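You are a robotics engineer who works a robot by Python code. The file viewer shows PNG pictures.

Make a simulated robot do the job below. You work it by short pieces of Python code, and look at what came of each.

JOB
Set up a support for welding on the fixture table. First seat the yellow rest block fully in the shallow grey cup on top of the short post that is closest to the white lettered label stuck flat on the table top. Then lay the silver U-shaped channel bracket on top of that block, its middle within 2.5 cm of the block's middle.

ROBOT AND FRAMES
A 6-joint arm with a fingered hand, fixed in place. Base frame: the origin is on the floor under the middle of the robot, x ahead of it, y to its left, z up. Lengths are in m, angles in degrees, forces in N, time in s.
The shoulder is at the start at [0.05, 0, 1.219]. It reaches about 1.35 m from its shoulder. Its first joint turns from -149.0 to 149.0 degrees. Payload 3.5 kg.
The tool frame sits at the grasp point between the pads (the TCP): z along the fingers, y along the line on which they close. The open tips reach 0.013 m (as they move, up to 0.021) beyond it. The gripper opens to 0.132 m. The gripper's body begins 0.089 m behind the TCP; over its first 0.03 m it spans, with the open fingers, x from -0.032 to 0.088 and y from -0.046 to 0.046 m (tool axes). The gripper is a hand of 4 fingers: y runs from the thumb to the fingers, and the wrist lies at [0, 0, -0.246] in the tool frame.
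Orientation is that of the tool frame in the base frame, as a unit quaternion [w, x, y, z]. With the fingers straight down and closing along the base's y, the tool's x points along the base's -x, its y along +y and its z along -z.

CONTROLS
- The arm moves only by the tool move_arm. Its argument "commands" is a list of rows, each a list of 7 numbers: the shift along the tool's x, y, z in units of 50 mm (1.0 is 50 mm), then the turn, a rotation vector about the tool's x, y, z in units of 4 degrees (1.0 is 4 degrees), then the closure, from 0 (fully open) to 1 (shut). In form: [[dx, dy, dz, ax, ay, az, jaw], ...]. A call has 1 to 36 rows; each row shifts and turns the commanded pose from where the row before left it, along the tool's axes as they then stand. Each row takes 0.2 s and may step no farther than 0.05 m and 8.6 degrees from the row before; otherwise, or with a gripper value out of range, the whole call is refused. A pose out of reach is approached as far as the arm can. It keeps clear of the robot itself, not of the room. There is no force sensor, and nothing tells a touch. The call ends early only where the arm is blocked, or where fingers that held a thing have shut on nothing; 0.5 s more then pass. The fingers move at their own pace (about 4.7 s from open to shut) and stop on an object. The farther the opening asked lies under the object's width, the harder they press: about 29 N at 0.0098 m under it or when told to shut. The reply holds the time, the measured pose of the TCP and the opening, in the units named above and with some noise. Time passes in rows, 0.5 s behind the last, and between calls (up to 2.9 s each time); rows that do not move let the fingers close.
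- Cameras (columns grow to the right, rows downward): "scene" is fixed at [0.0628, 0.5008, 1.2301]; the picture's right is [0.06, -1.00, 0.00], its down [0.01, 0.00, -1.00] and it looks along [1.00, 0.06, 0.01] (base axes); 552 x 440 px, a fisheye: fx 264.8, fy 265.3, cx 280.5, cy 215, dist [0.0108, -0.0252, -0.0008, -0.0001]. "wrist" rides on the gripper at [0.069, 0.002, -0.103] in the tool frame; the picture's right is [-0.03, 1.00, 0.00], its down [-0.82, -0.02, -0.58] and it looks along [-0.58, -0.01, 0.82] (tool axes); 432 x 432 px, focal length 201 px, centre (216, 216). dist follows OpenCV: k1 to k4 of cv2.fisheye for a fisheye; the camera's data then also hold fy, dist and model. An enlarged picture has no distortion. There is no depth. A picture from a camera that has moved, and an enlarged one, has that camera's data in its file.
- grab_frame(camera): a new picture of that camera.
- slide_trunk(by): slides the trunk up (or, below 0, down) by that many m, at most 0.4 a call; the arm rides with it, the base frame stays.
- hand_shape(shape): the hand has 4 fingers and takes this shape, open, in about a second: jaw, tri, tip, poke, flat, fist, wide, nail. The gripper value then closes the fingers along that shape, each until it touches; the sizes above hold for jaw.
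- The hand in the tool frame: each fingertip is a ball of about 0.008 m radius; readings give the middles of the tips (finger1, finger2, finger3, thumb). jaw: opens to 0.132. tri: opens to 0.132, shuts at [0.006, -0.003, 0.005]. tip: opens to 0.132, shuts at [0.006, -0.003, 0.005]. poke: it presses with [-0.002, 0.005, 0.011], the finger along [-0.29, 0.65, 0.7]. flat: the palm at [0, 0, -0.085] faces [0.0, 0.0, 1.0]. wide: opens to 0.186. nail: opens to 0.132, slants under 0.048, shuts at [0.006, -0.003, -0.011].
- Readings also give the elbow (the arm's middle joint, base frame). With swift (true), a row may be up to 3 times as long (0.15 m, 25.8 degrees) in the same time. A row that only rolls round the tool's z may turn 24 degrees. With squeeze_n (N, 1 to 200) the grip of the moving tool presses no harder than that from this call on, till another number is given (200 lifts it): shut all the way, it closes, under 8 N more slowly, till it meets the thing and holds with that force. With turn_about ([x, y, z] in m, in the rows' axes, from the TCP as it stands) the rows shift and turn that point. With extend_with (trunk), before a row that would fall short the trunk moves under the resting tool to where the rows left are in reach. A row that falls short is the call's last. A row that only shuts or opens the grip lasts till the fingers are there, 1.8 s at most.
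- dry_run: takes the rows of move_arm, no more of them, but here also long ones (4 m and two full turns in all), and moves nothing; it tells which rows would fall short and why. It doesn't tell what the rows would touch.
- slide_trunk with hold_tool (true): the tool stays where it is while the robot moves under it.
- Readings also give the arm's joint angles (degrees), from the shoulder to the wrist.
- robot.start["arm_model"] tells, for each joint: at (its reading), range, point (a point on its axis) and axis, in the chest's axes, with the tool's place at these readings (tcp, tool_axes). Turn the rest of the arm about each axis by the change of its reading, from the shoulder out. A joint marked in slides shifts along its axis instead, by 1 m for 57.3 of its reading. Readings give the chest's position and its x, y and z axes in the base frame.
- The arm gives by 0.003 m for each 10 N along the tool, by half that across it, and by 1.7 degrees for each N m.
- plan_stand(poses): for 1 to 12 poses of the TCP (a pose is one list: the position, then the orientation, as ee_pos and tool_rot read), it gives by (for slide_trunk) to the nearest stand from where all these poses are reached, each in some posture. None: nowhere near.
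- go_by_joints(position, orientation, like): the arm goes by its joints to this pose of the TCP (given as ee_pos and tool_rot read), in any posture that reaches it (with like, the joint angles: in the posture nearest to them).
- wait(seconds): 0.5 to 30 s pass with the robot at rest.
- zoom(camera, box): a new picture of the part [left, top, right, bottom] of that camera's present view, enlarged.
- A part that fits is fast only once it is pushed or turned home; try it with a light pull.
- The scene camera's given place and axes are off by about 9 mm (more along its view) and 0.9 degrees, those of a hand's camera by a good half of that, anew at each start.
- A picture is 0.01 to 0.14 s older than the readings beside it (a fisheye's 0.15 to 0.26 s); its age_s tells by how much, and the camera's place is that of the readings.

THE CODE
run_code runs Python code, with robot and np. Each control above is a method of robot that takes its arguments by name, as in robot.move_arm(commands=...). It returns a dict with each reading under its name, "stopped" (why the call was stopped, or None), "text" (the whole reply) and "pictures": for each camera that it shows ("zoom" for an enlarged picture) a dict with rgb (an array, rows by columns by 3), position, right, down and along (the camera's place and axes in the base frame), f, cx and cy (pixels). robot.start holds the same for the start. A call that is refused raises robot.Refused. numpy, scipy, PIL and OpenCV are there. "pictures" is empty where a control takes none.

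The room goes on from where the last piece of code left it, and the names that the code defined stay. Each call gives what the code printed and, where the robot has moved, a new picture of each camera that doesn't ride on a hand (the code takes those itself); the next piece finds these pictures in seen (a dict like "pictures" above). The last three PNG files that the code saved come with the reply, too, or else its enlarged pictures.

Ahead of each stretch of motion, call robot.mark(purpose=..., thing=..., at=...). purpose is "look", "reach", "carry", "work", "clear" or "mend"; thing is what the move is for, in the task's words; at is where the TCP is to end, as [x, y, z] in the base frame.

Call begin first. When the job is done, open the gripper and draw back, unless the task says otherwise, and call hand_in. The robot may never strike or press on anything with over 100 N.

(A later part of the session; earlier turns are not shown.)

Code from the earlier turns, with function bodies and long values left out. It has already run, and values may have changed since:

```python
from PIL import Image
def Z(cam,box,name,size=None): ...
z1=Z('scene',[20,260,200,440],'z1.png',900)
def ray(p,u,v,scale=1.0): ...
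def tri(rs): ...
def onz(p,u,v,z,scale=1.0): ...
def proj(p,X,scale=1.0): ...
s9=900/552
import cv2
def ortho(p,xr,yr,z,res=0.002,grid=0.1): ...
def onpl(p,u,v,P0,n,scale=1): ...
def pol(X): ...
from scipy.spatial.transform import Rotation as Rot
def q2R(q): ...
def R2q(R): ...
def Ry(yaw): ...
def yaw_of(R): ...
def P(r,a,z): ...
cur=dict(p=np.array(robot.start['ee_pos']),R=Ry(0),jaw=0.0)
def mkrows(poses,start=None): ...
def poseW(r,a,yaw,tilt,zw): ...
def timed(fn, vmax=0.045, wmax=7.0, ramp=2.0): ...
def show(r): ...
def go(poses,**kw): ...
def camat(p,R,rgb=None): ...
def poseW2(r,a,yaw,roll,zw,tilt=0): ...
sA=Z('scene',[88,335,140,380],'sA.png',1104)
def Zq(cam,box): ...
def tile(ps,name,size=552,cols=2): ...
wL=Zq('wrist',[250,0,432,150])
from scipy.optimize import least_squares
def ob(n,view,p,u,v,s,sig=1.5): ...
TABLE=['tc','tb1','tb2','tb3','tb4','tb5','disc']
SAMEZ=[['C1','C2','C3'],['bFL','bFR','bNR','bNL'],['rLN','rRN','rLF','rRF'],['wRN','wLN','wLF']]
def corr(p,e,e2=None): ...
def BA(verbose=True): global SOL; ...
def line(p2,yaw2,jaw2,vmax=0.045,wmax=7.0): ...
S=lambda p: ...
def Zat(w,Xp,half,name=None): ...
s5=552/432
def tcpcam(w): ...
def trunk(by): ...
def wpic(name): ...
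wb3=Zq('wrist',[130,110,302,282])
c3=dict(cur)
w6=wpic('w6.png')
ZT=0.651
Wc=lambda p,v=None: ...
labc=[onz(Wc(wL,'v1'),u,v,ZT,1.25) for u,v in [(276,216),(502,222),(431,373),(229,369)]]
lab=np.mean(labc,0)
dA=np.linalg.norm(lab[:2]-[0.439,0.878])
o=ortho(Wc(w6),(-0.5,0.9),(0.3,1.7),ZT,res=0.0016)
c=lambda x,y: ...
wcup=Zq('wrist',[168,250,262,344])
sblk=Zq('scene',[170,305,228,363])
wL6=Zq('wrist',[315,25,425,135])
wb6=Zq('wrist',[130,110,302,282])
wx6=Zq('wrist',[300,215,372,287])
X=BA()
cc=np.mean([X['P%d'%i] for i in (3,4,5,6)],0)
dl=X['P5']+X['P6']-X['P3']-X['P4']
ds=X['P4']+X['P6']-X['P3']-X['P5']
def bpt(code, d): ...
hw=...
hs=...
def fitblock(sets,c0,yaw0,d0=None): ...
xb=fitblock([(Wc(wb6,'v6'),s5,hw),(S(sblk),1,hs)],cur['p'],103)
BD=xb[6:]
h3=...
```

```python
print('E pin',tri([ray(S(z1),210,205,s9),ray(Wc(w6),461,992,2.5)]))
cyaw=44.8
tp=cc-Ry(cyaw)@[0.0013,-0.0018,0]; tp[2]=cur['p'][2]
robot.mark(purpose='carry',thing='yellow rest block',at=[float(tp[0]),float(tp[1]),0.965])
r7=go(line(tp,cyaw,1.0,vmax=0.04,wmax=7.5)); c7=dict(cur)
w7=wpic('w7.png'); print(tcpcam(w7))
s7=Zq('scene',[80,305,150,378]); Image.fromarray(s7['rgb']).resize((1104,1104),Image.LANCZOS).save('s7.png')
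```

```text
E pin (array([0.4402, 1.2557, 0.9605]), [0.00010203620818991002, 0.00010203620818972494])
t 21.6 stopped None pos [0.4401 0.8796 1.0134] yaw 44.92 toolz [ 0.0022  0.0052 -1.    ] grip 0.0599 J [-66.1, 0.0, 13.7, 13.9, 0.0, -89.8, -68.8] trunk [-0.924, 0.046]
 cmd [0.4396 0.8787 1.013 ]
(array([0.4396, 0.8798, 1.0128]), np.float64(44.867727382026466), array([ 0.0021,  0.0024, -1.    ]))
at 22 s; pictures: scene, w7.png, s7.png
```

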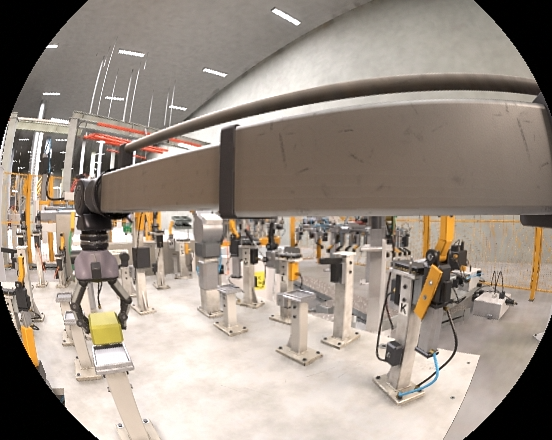

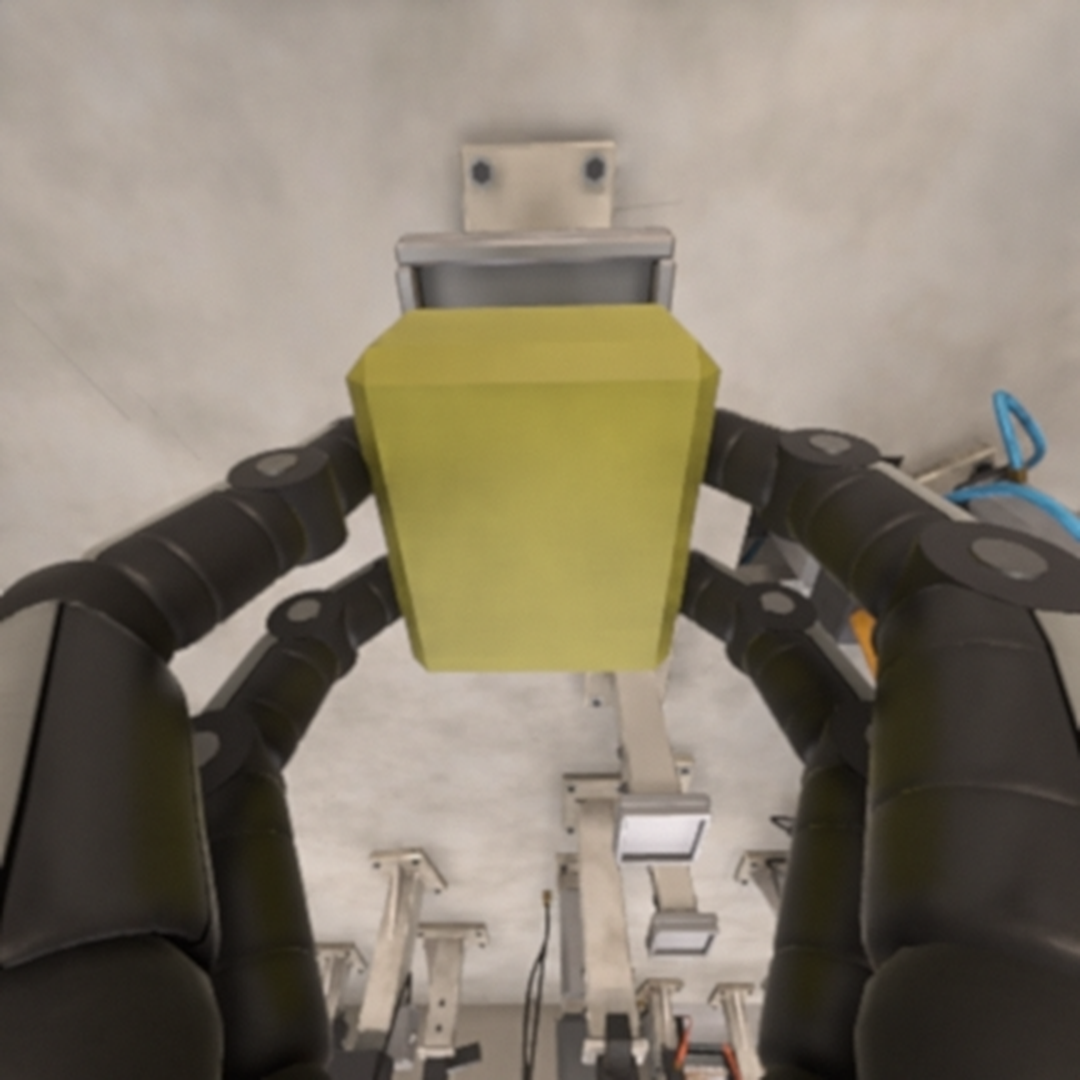

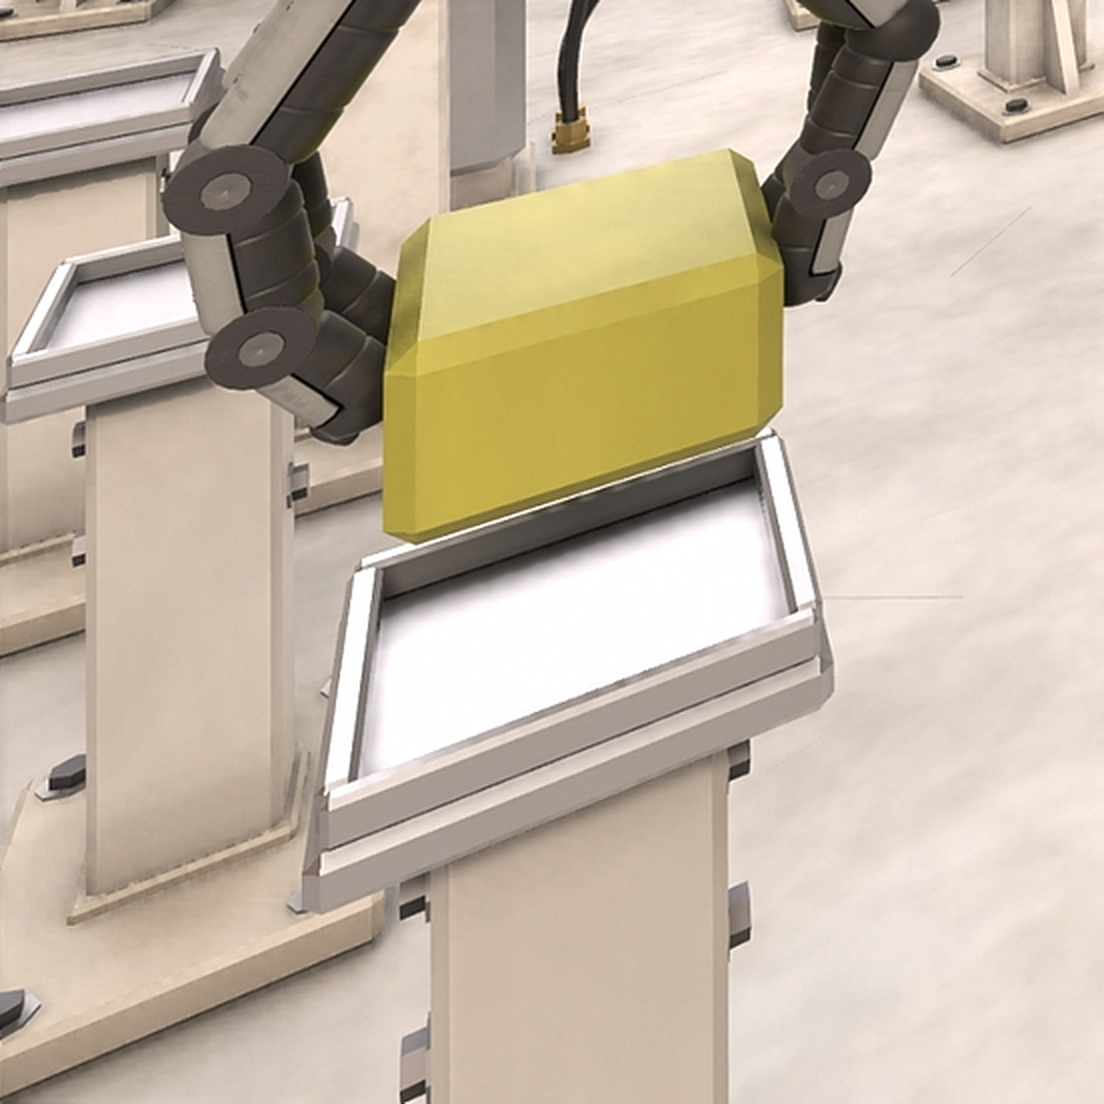

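```python
wc7=Zq('wrist',[145,45,285,185]); Image.fromarray(wc7['rgb']).resize((1080,1080),Image.LANCZOS).save('wc7.png')
wb7=Zq('wrist',[130,110,302,282])
hs7=[(('z',-1,1,1),(418,342)),(('z',-1,-1,1),(755,251)),(('z',1,1,1),(431,217)),(('z',1,-1,1),(729,149)),(('x',-1,1,1),(415,376)),(('x',-1,-1,1),(756,282)),(('y',-1,1,1),(384,376)),(('y',-1,-1,1),(783,267)),(('y',-1,1,-1),(384,533)),(('x',-1,1,-1),(416,532)),(('x',-1,-1,-1),(756,424)),(('y',-1,-1,-1),(783,406)),(('y',1,1,1),(401,245)),(('y',1,-1,1),(753,163))]
xs7=fitblock([(S(s7),2,hs7)],cur['p'],45,BD)
xw7=fitblock([(Wc(wb7),s5,hw)],cur['p'],45,BD)
print('scene-based offset (F,L)',Rot.from_euler('z',-cyaw,degrees=True).apply(xs7[:3]-cc))
print('wrist-based offset (F,L)',Rot.from_euler('z',-cyaw,degrees=True).apply(xw7[:3]-cc))
def overlay(p,segs,name,size=1080,col=(255,0,0)):
    s=size/p['rgb'].shape[0]; im=np.array(Image.fromarray(p['rgb']).resize((size,size),Image.LANCZOS))
    for a,b in segs:
        A_,B_=proj(p,a,s),proj(p,b,s); cv2.line(im,tuple(int(round(x*16)) for x in A_),tuple(int(round(x*16)) for x in B_),col,1,cv2.LINE_AA,4)
    if name: Image.fromarray(im).save(name)
    return im
def rect(c,yaw,a,b,z):
    R=Rot.from_euler('z',yaw,degrees=True); Q=[np.r_[c[:2],z]+R.apply([sx*a,sy*b,0]) for sx,sy in [(-1,-1),(-1,1),(1,1),(1,-1)]]
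    return [(Q[i],Q[(i+1)%4]) for i in range(4)]
overlay(Wc(wc7),rect(xw7,xw7[3],BD[0],BD[1],cc[2]-0.001),'ov1.png');
overlay(S(s7),rect(xs7,xs7[3],BD[0],BD[1],cc[2]-0.001),'ov2.png',1104);
for n in ['P3','P5','P7','A3','A4']: print(n,proj(Wc(wc7),X[n],2.5))
```

```text
rms 0.7917942954621285 [ 0.4413  0.8758  1.004  44.9232  0.0382  0.1968]
rms 0.9371749604555739 [ 0.4402  0.8777  1.0025 44.7666 -0.1981  0.3687]
scene-based offset (F,L) [ 0.0004 -0.0014  0.0593]
wrist-based offset (F,L) [0.001  0.0007 0.0579]
P3 [100.6456 427.4076]
P5 [952.3879 416.3321]
P7 [115.9297 420.2916]
A3 [712.4721 174.299 ]
A4 [361.002  185.0407]
at 22 s; pictures: wc7.png, ov1.png, ov2.png
```

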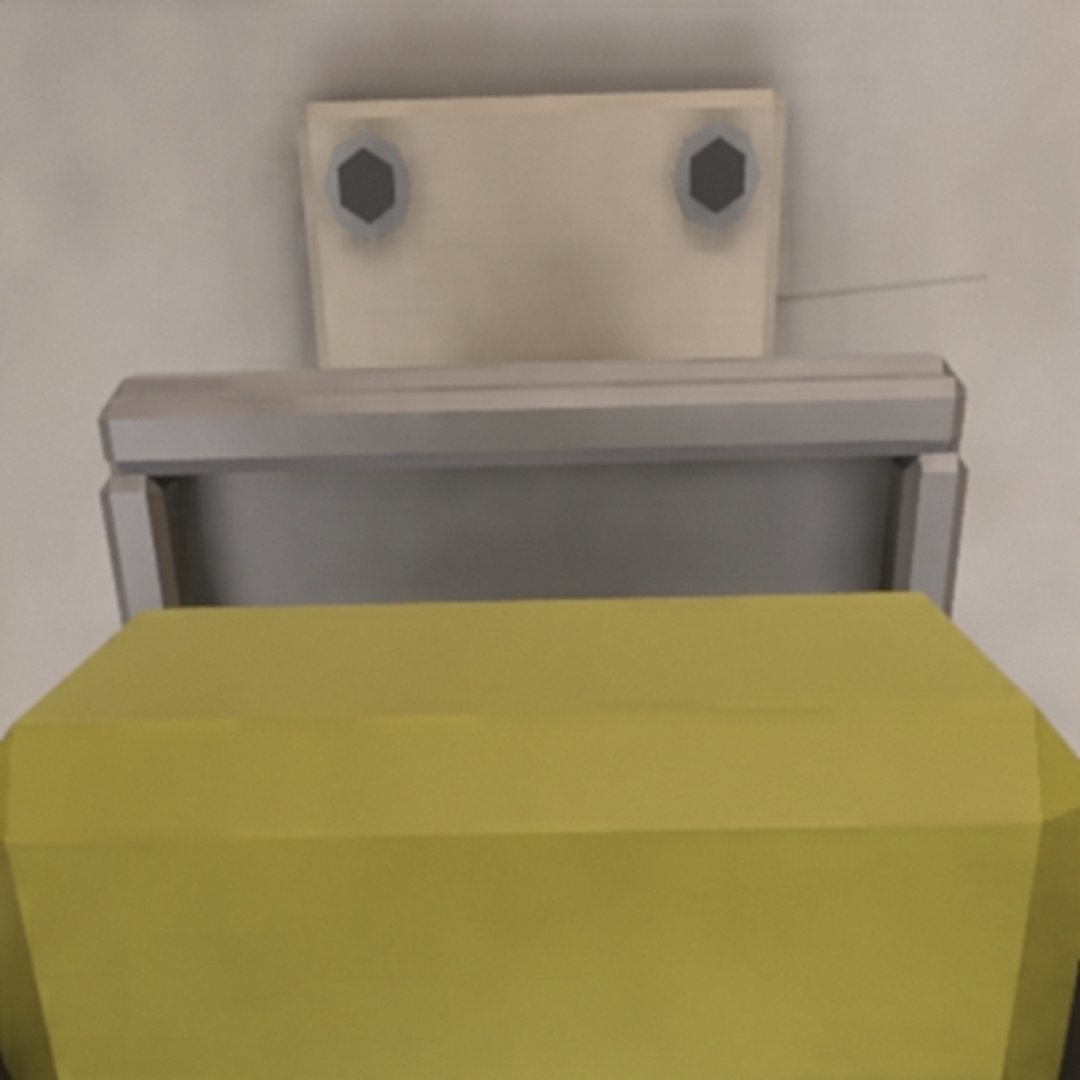

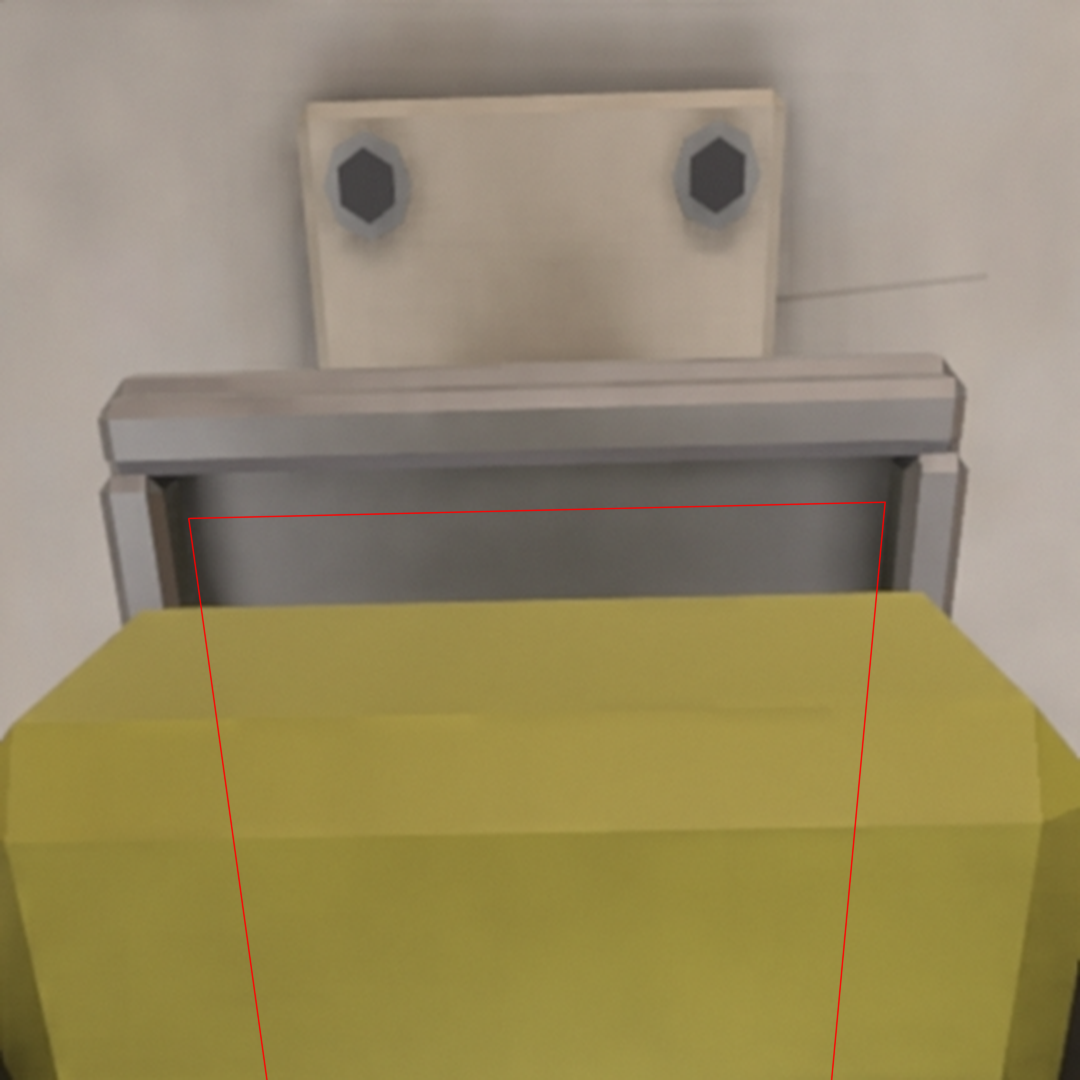

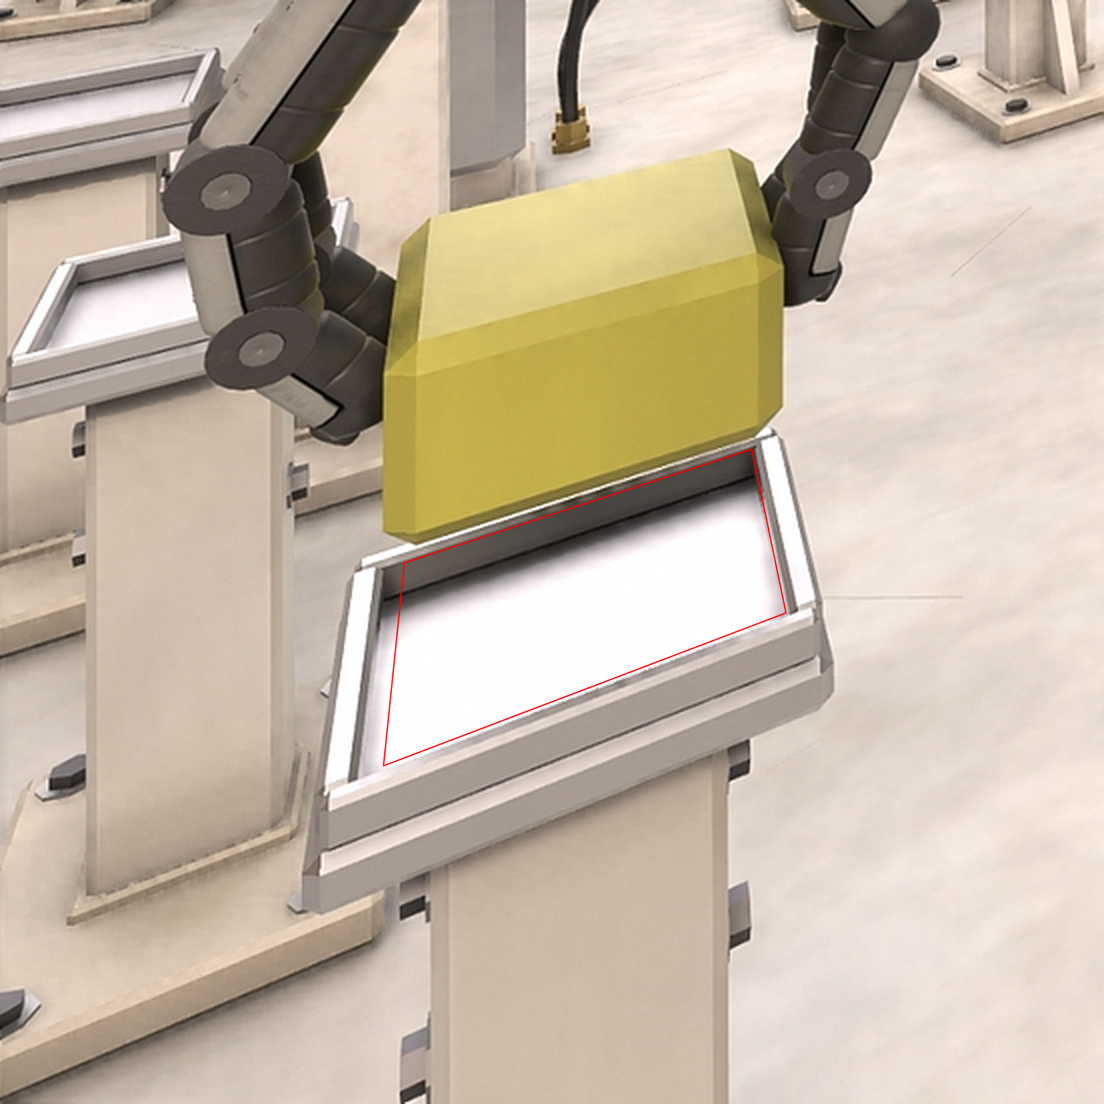

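```python
r8=trunk(-0.034)
wc8=Zq('wrist',[130,60,302,232]); wb8=Zq('wrist',[130,110,302,282]); print(tcpcam(wc8))
xw8=fitblock([(Wc(wb8),s5,hw)],cur['p'],45,BD)
overlay(Wc(wc8),rect(xw8,xw8[3],BD[0],BD[1],cc[2]-0.001),'ov1.png');
s8=Zq('scene',[85,322,143,380]); Image.fromarray(s8['rgb']).resize((1104,1104),Image.LANCZOS).save('s8.png')
print('wrist-based offset (F,L)',Rot.from_euler('z',-cyaw,degrees=True).apply(xw8[:3]-cc))
```

```text
t 22.6 stopped None pos [0.4393 0.8791 0.9802] yaw 45.03 toolz [ 0.0003  0.0045 -1.    ] grip 0.0599 J [-66.1, 0.0, 13.7, 13.9, 0.0, -89.8, -68.9] trunk [-0.89, 0.08]
 cmd [0.4396 0.8787 0.979 ] chest [-0.0008, 0.0009, 1.2244]
(array([0.4382, 0.8794, 0.9799]), np.float64(44.83963544356528), array([ 0.0022,  0.0036, -0.9999]))
rms 0.9439422142951986 [ 0.4388  0.8773  0.9696 44.7381 -0.2428  0.413 ]
wrist-based offset (F,L) [-0.0003  0.0014  0.0249]
at 23 s; pictures: scene, ov1.png, s8.png
```

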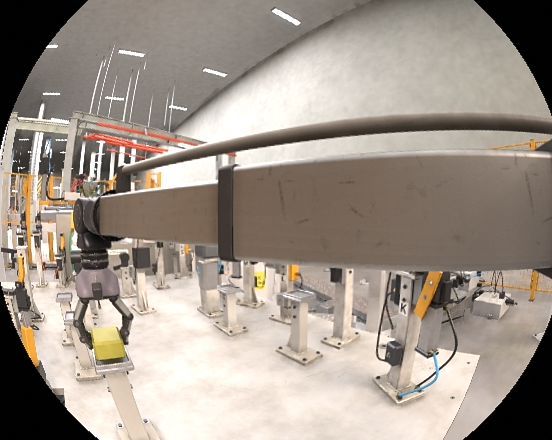

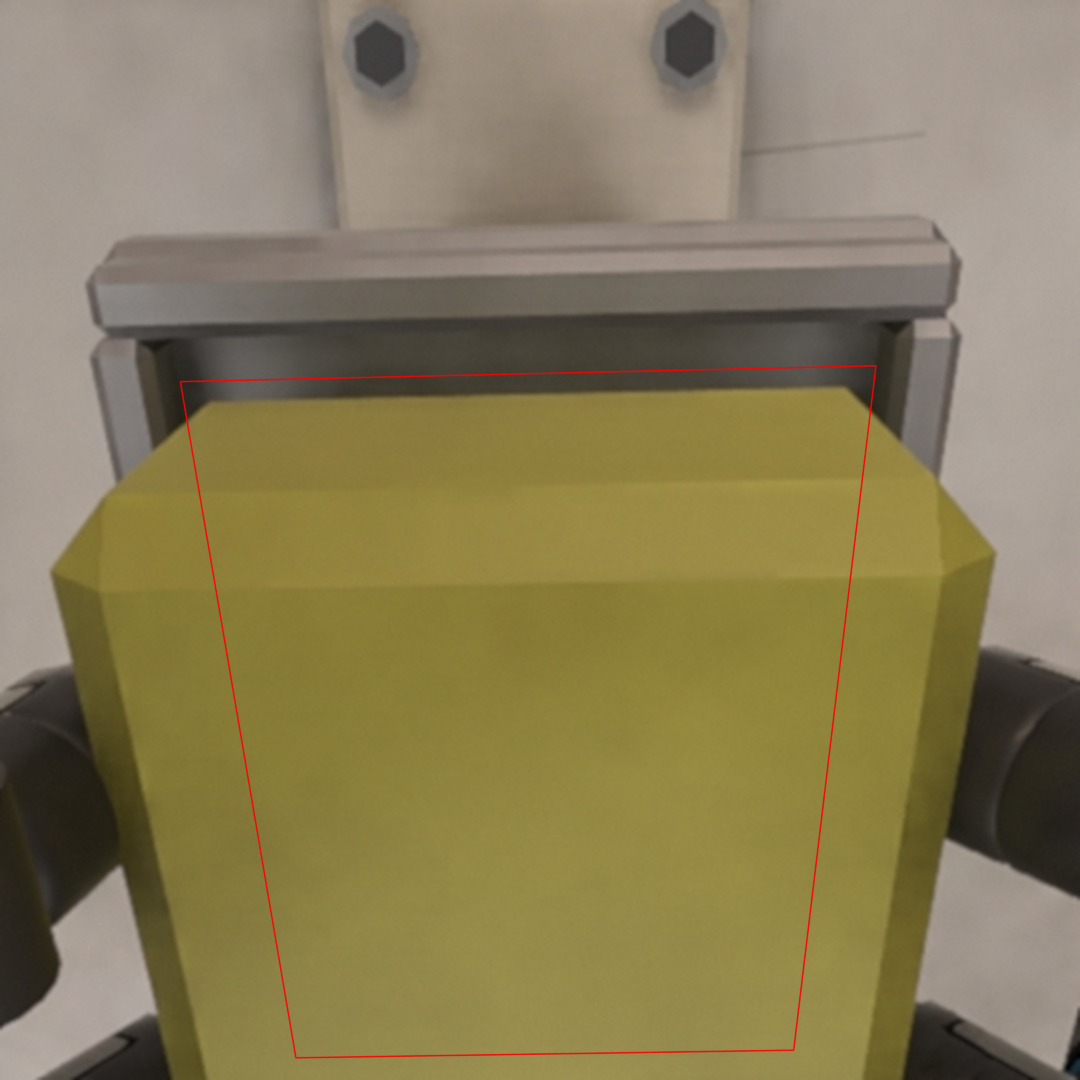

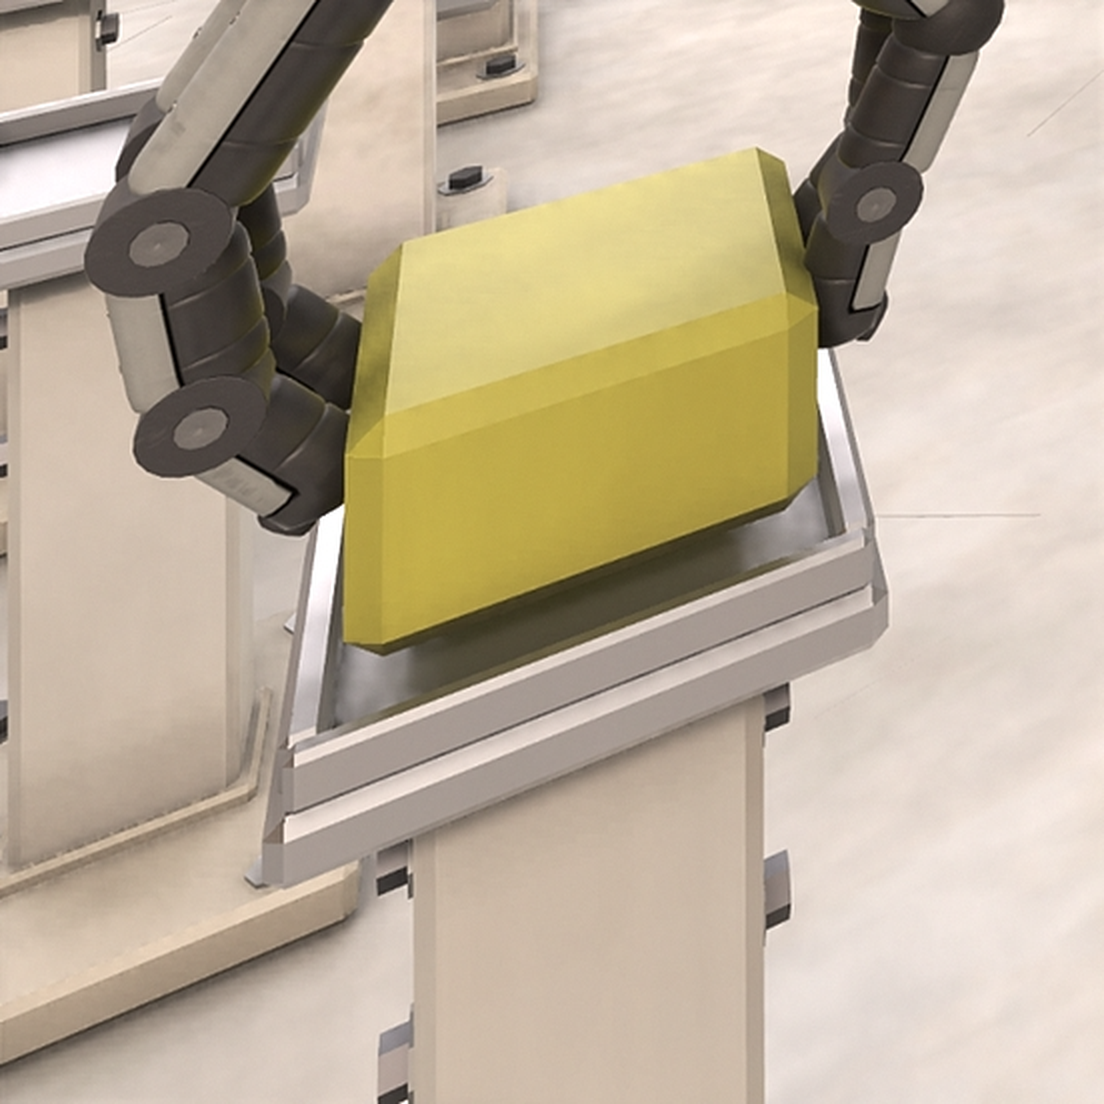

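```python
r=go([(cur['p']+cur['R']@[0.0011,0,0],cur['R'],1.0)])
r9=trunk(-0.0148); print(r9['fingertips'])
wc9=Zq('wrist',[130,60,302,232]); print(tcpcam(wc9))
Image.fromarray(wc9['rgb']).resize((1080,1080),Image.LANCZOS).save('wc9.png')
s9p=Zq('scene',[85,322,143,380]); Image.fromarray(s9p['rgb']).resize((1104,1104),Image.LANCZOS).save('s9.png')
```

```text
t 23.8 stopped None pos [0.4384 0.8784 0.9793] yaw 45.03 toolz [ 0.0003  0.0045 -1.    ] grip 0.0599 J [-66.1, 0.0, 13.7, 13.8, 0.0, -89.8, -68.9] trunk [-0.89, 0.08]
 cmd [0.4389 0.8779 0.979 ]
t 24.7 stopped None pos [0.4389 0.877  0.9647] yaw 45.03 toolz [ 0.0011  0.0026 -1.    ] grip 0.0595 J [-66.1, 0.0, 13.7, 13.8, -0.1, -89.9, -68.9] trunk [-0.875, 0.095]
 cmd [0.4389 0.8779 0.9642] chest [-0.0003, 0.0001, 1.2115]
[[0.0177, 0.0366, 0.0041], [-0.0185, 0.037, 0.0049], [-0.0175, -0.0379, 0.004], [0.0175, -0.0379, 0.0053]]
(array([0.4384, 0.8786, 0.9651]), np.float64(44.90333741201591), array([ 0.0012,  0.    , -1.    ]))
at 25 s; pictures: scene, wc9.png, s9.png
```

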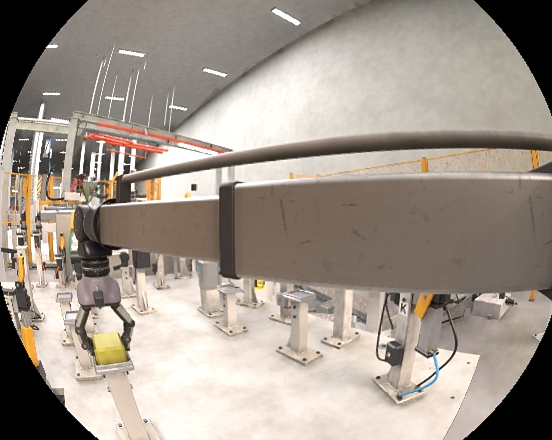

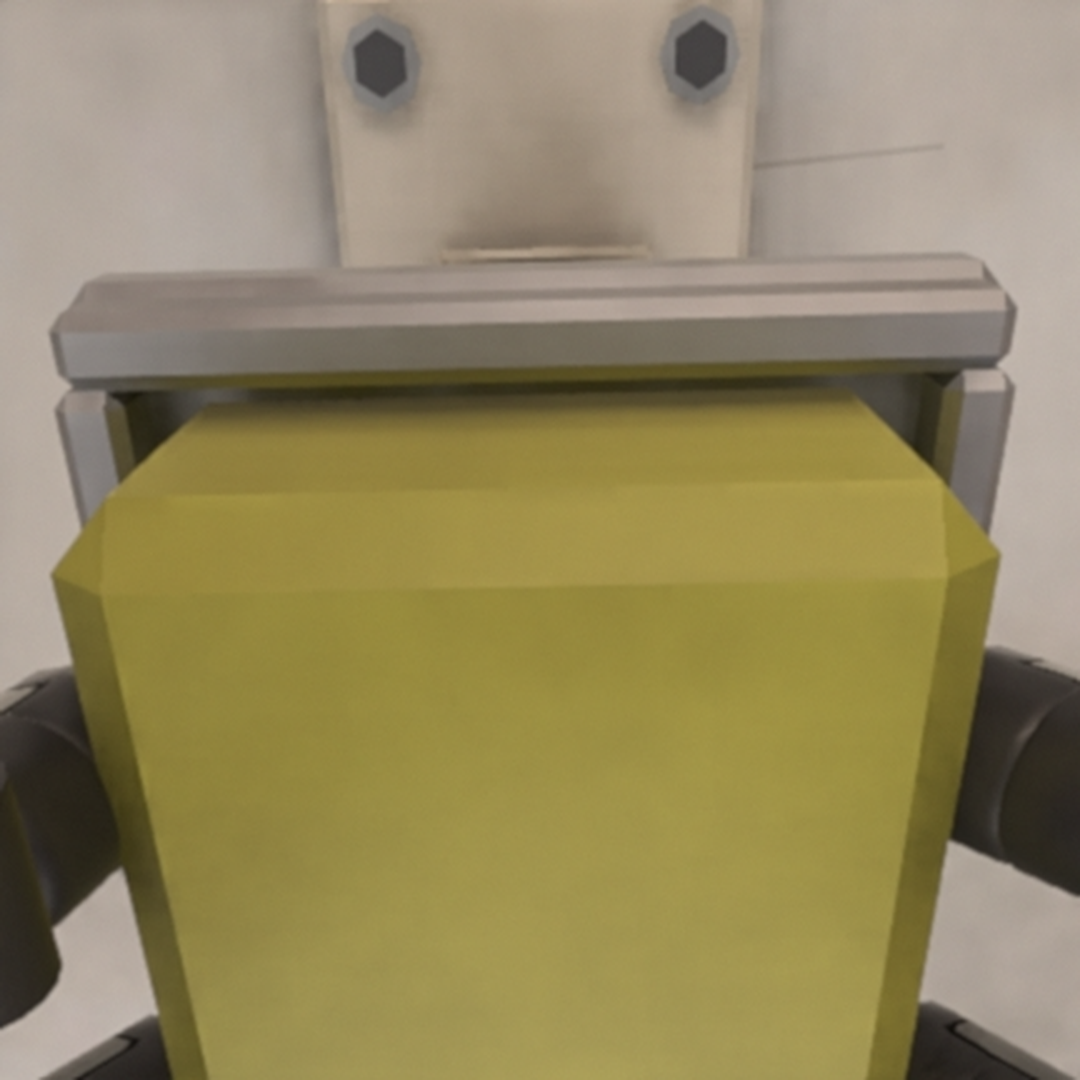

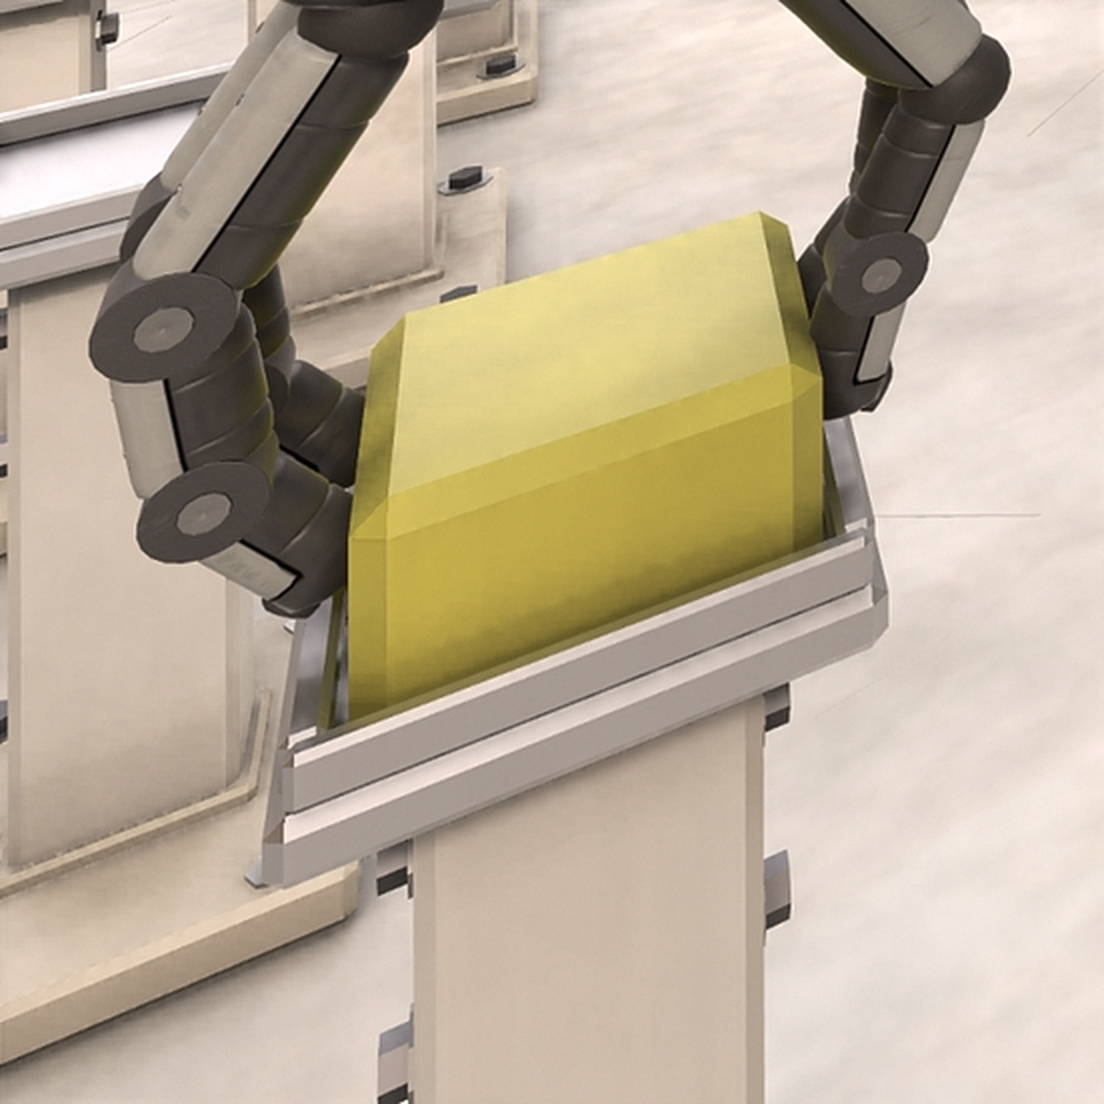

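```python
hs9=[(('z',-1,1,1),(388,497)),(('z',-1,-1,1),(790,363)),(('z',1,1,1),(406,314)),(('z',1,-1,1),(761,211)),(('x',-1,1,1),(385,539)),(('x',-1,-1,1),(792,399)),(('y',-1,1,1),(349,538)),(('y',-1,-1,1),(823,377)),(('y',1,1,1),(371,350)),(('y',1,-1,1),(789,224))]
xs9=fitblock([(S(s9p),2,hs9)],cur['p'],45,BD); print('bottom z',xs9[2]-BD[2],'floor',X['P1'][2],X['P7'][2])
kc_=np.mean([X[n] for n in ['rLN','rRN','rLF','rRF']],0); dl=X['rLF']+X['rRF']-X['rLN']-X['rRN']; kyaw=np.degrees(np.arctan2(dl[1],dl[0])); print(kc_,(X['wLF']+X['wRN'])/2,kyaw)
if xs9[2]-BD[2]<0.939 and abs(xs9[4])<2 and abs(xs9[5])<2:
    robot.mark(purpose='clear',thing='yellow rest block',at=[float(cur['p'][0]),float(cur['p'][1]),1.012])
    r=go([(cur['p'],cur['R'],0.33)])
    if r['grip_width']>0.078:
        r=trunk(1.012-cur['p'][2])
        w10=wpic('w10.png'); wb10=Zq('wrist',[140,80,292,232])
        robot.mark(purpose='reach',thing='silver U-shaped channel bracket',at=[float(kc_[0]),float(kc_[1]),0.672])
        r11=go(line([kc_[0],kc_[1],cur['p'][2]],kyaw,0.33))
        w11=robot.grab_frame(camera='wrist')['pictures']['wrist']; print(tcpcam(w11))
        wk11=Zat(w11,kc_,50,'wk11.png')
        for n in ['rLN','rRN','rLF','rRF','wRN','wLN','wLF']: print(n,proj(Wc(wk11),X[n],2))
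        s11p=Zq('scene',[85,322,143,380]); Image.fromarray(s11p['rgb']).resize((1104,1104),Image.LANCZOS).save('s11.png')
```

```text
rms 0.7561253155046863 [ 0.4375  0.8735  0.9575 44.8078  0.3996 -0.1224]
bottom z 0.9366923509169646 floor 0.9359532807429561 0.9349519251106534
[0.4271 0.4243 0.655 ] [0.4272 0.4242 0.6784] 10.306554830098053
t 26.4 stopped None pos [0.4389 0.8773 0.9645] yaw 45.03 toolz [ 0.0003  0.0045 -1.    ] grip 0.0858 J [-66.1, 0.0, 13.7, 13.8, 0.0, -89.8, -68.9] trunk [-0.875, 0.095]
 cmd [0.4389 0.8779 0.9642]
t 27.6 stopped None pos [0.4399 0.8772 1.0121] yaw 45.03 toolz [ 0.0003  0.0045 -1.    ] grip 0.0858 J [-66.1, 0.0, 13.7, 13.8, 0.0, -89.8, -68.9] trunk [-0.923, 0.047]
 cmd [0.4389 0.8779 1.012 ] chest [0.0003, 0.0004, 1.2575]
t 30.5 stopped None pos [0.4274 0.425  1.0117] yaw 10.10 toolz [-0.0002  0.002  -1.    ] grip 0.0858 J [-48.3, 0.0, 2.4, 2.6, 0.1, -89.8, -51.8] trunk [-0.923, 0.047]
 cmd [0.4271 0.4243 1.012 ]
(array([0.4255, 0.4246, 1.0129]), np.float64(10.089756003707809), array([ 0.0023,  0.0044, -1.    ]))
rLN [507.1162 237.0035]
rRN [353.7874 241.5977]
rLF [507.7922 613.3275]
rRF [370.6707 617.8854]
wRN [299.0906 221.6684]
wLN [559.2727 213.1092]
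wLF [553.8227 660.0473]
at 30 s; pictures: scene, w10.png, wk11.png, s11.png
```

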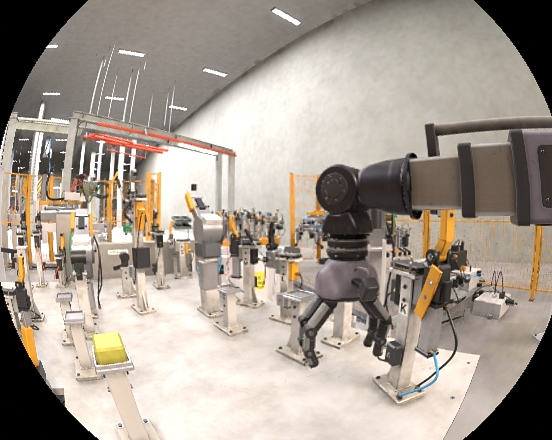

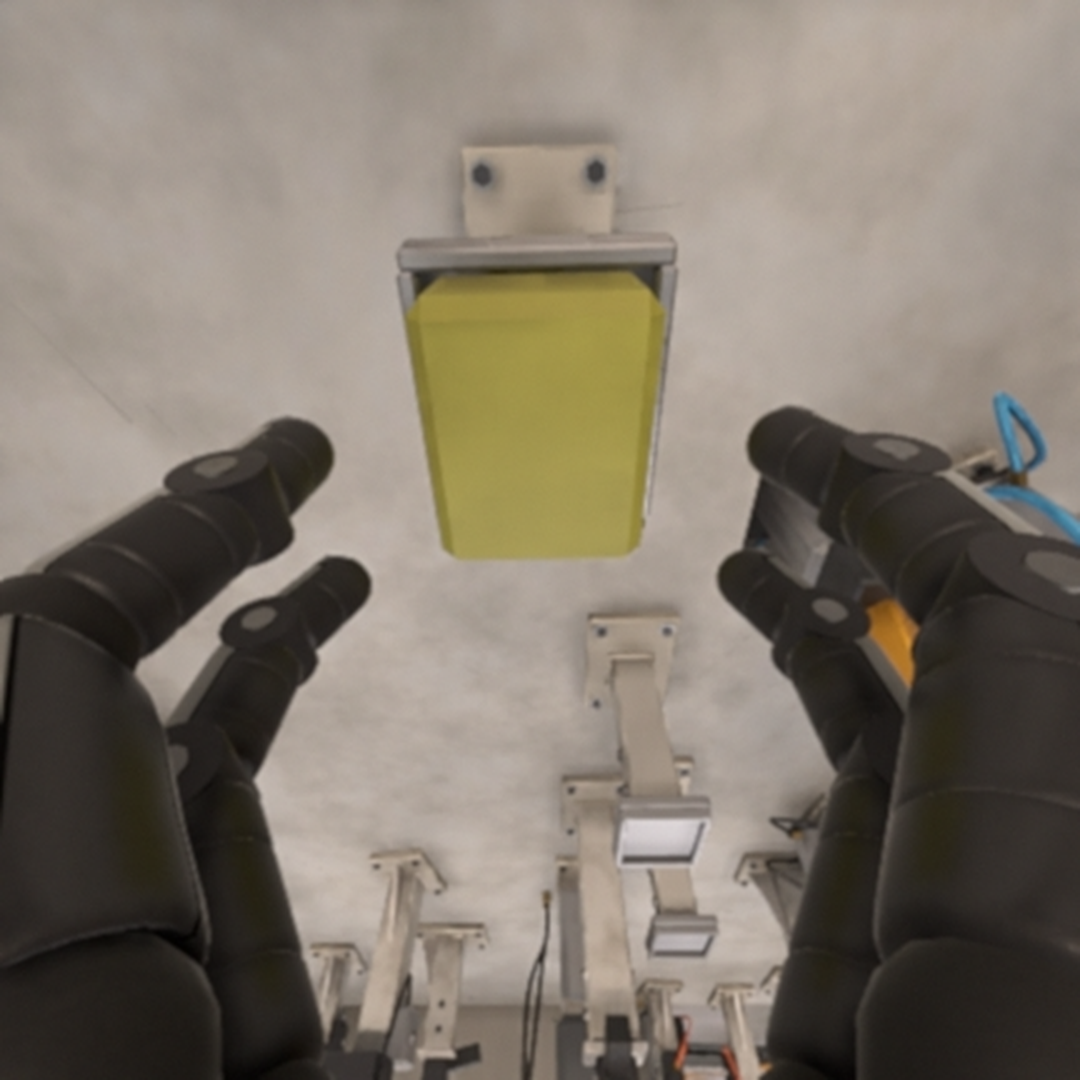

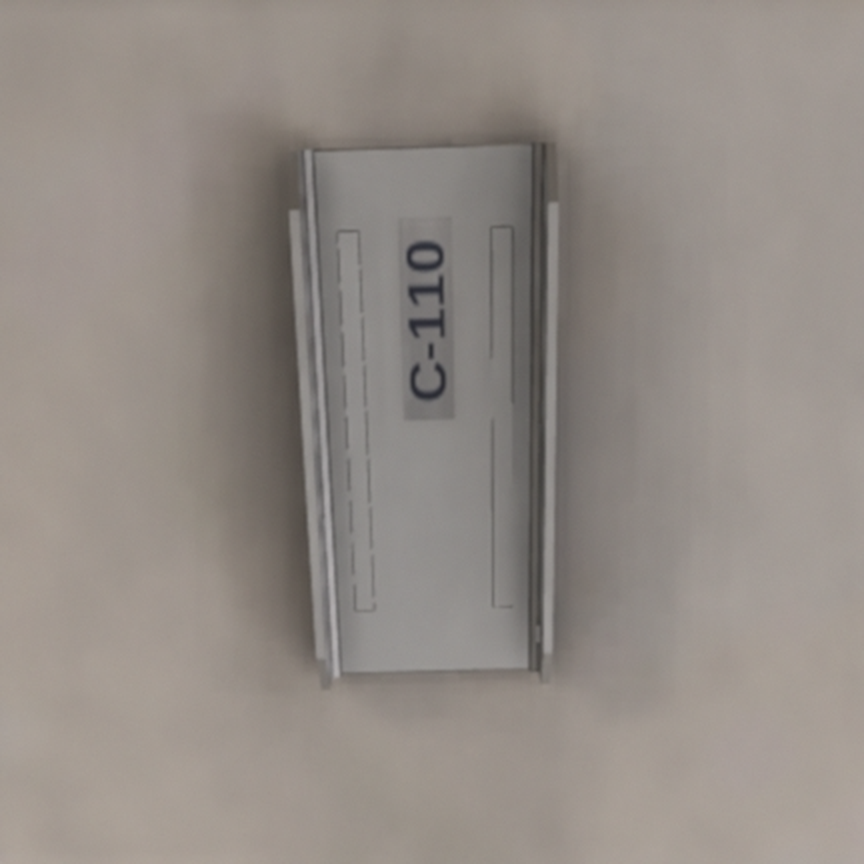

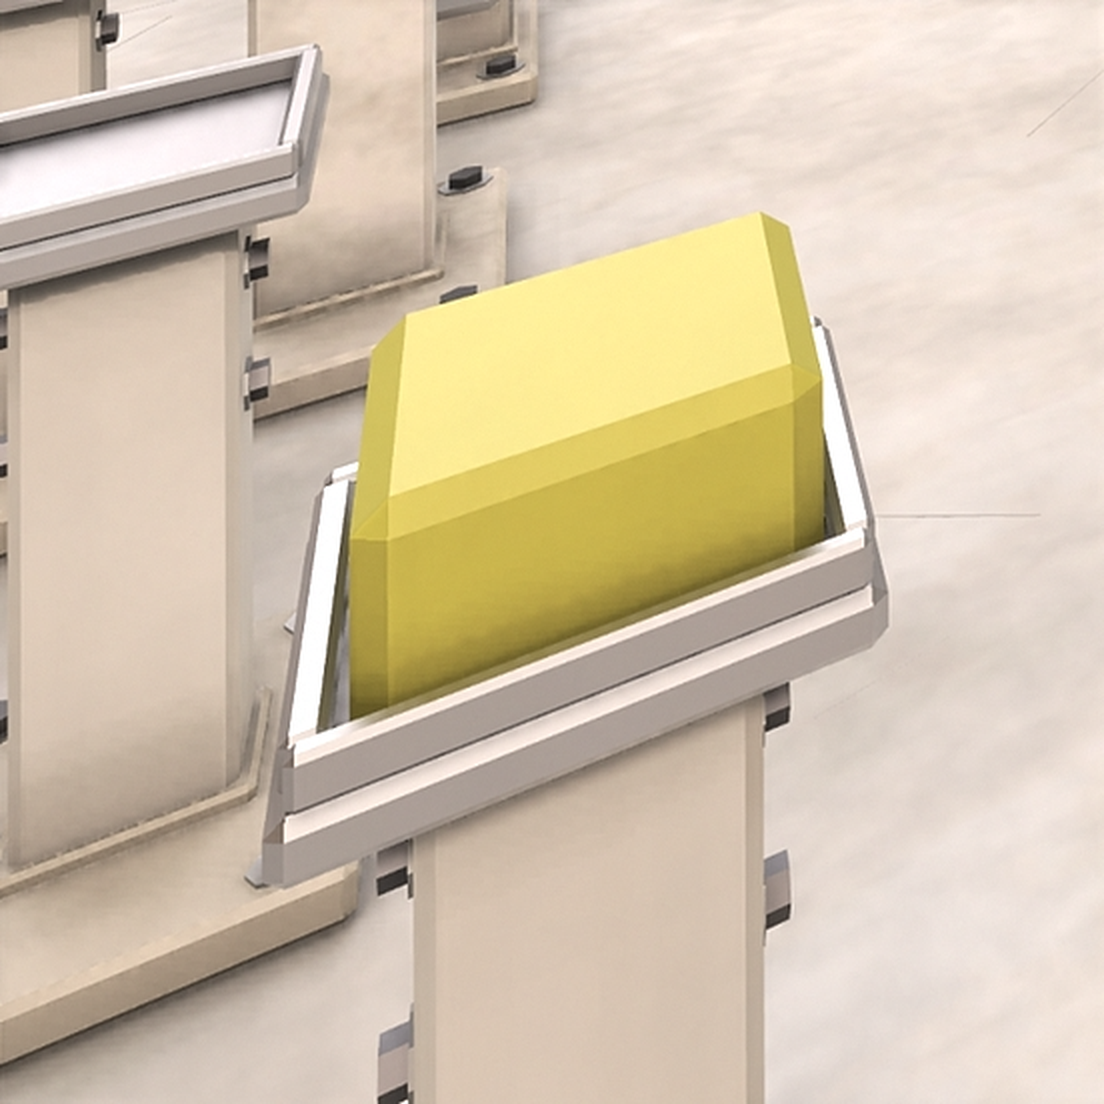

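```python
r12=trunk(0.672-cur['p'][2]); w12=wpic('w12.png')
for n in ['rLN','rRN','rLF','rRF','wRN','wLN','wLF']: print(n,proj(Wc(w12),X[n],2.5))
```

```text
t 34.6 stopped None pos [0.4274 0.424  0.6716] yaw 10.21 toolz [ 0.  0. -1.] grip 0.0858 J [-48.3, 0.0, 2.4, 2.6, 0.0, -89.8, -51.8] trunk [-0.583, 0.387]
 cmd [0.4271 0.4243 0.672 ] chest [0.0009, 0.0002, 0.919]
rLN [619.0682 332.6531]
rRN [455.5804 336.9657]
rLF [602.3343 613.1844]
rRF [488.4978 615.7885]
wRN [369.2637 340.4382]
wLN [701.0857 330.8482]
wLF [648.2838 688.7453]
at 35 s; pictures: scene, w12.png
```

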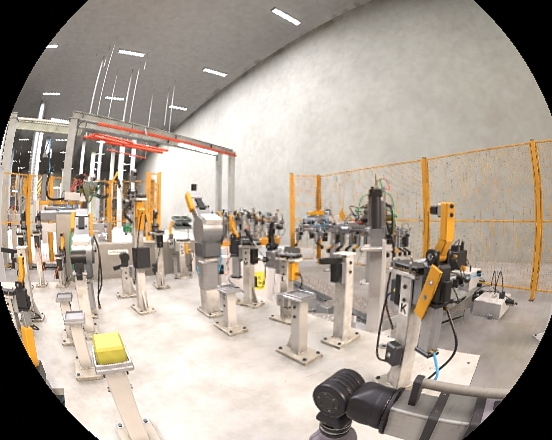

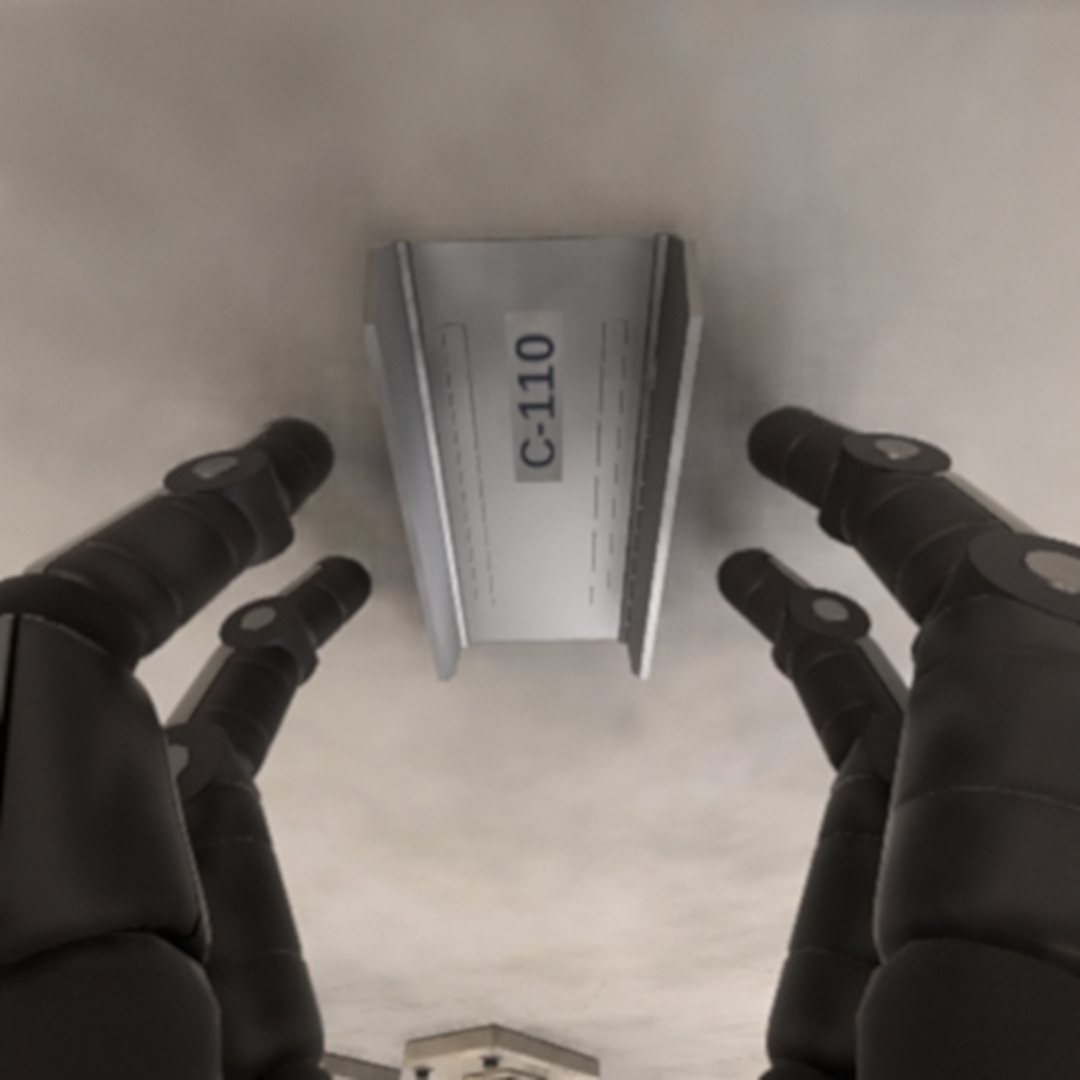

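```python
r13=go([(cur['p'],cur['R'],1.0)],squeeze_n=18); print(r13['fingertips'])
w13=wpic('w13.png')
if 0.048<r13['grip_width']<0.06:
    tp=cc-Ry(cyaw)@[0.002,-0.0008,0]
    robot.mark(purpose='carry',thing='silver U-shaped channel bracket',at=[float(tp[0]),float(tp[1]),0.995])
    r14=trunk(1.024-cur['p'][2]); w14=robot.grab_frame(camera='wrist')['pictures']['wrist']
    g=lambda w:cv2.cvtColor(w['rgb'],cv2.COLOR_RGB2GRAY)
    m=cv2.matchTemplate(g(w14)[100:220,175:255],g(w13)[125:195,200:230],cv2.TM_CCOEFF_NORMED); _,sc,_,loc=cv2.minMaxLoc(m); print('slip px',np.array(loc)-25,sc)
    if abs(r14['grip_width']-r13['grip_width'])<0.003 and np.abs(np.array(loc)-25).max()<=3:
        tp[2]=cur['p'][2]
        r15=go(line(tp,cyaw,1.0,vmax=0.042))
    w15=wpic('w15.png')
    s15=Zq('scene',[72,295,152,378]); Image.fromarray(s15['rgb']).resize((1104,1104),Image.LANCZOS).save('s15.png')
```

```text
t 36.7 stopped None pos [0.4268 0.4237 0.6726] yaw 10.21 toolz [ 0.  0. -1.] grip 0.0501 J [-48.3, 0.0, 2.4, 2.6, 0.0, -89.9, -51.9] trunk [-0.583, 0.387]
 cmd [0.4271 0.4243 0.672 ]
[[0.0183, 0.0325, 0.0047], [-0.0184, 0.0329, 0.0049], [-0.0175, -0.0333, 0.0051], [0.0183, -0.0327, 0.0051]]
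t 41.1 stopped None pos [0.4275 0.4251 1.0231] yaw 10.21 toolz [ 0.  0. -1.] grip 0.0502 J [-48.4, 0.0, 2.5, 2.6, 0.0, -89.8, -51.8] trunk [-0.935, 0.035]
 cmd [0.4271 0.4243 1.024 ] chest [-0.0001, 0.0001, 1.2691]
slip px [0 0] 0.9914456009864807
t 44.5 stopped None pos [0.4409 0.8791 1.0252] yaw 44.56 toolz [ 0.0008 -0.0019 -1.    ] grip 0.0502 J [-66.0, 0.0, 13.8, 13.9, 0.0, -90.1, -68.5] trunk [-0.935, 0.035]
 cmd [0.4408 0.8785 1.024 ]
at 45 s; pictures: scene, w13.png, w15.png, s15.png
```

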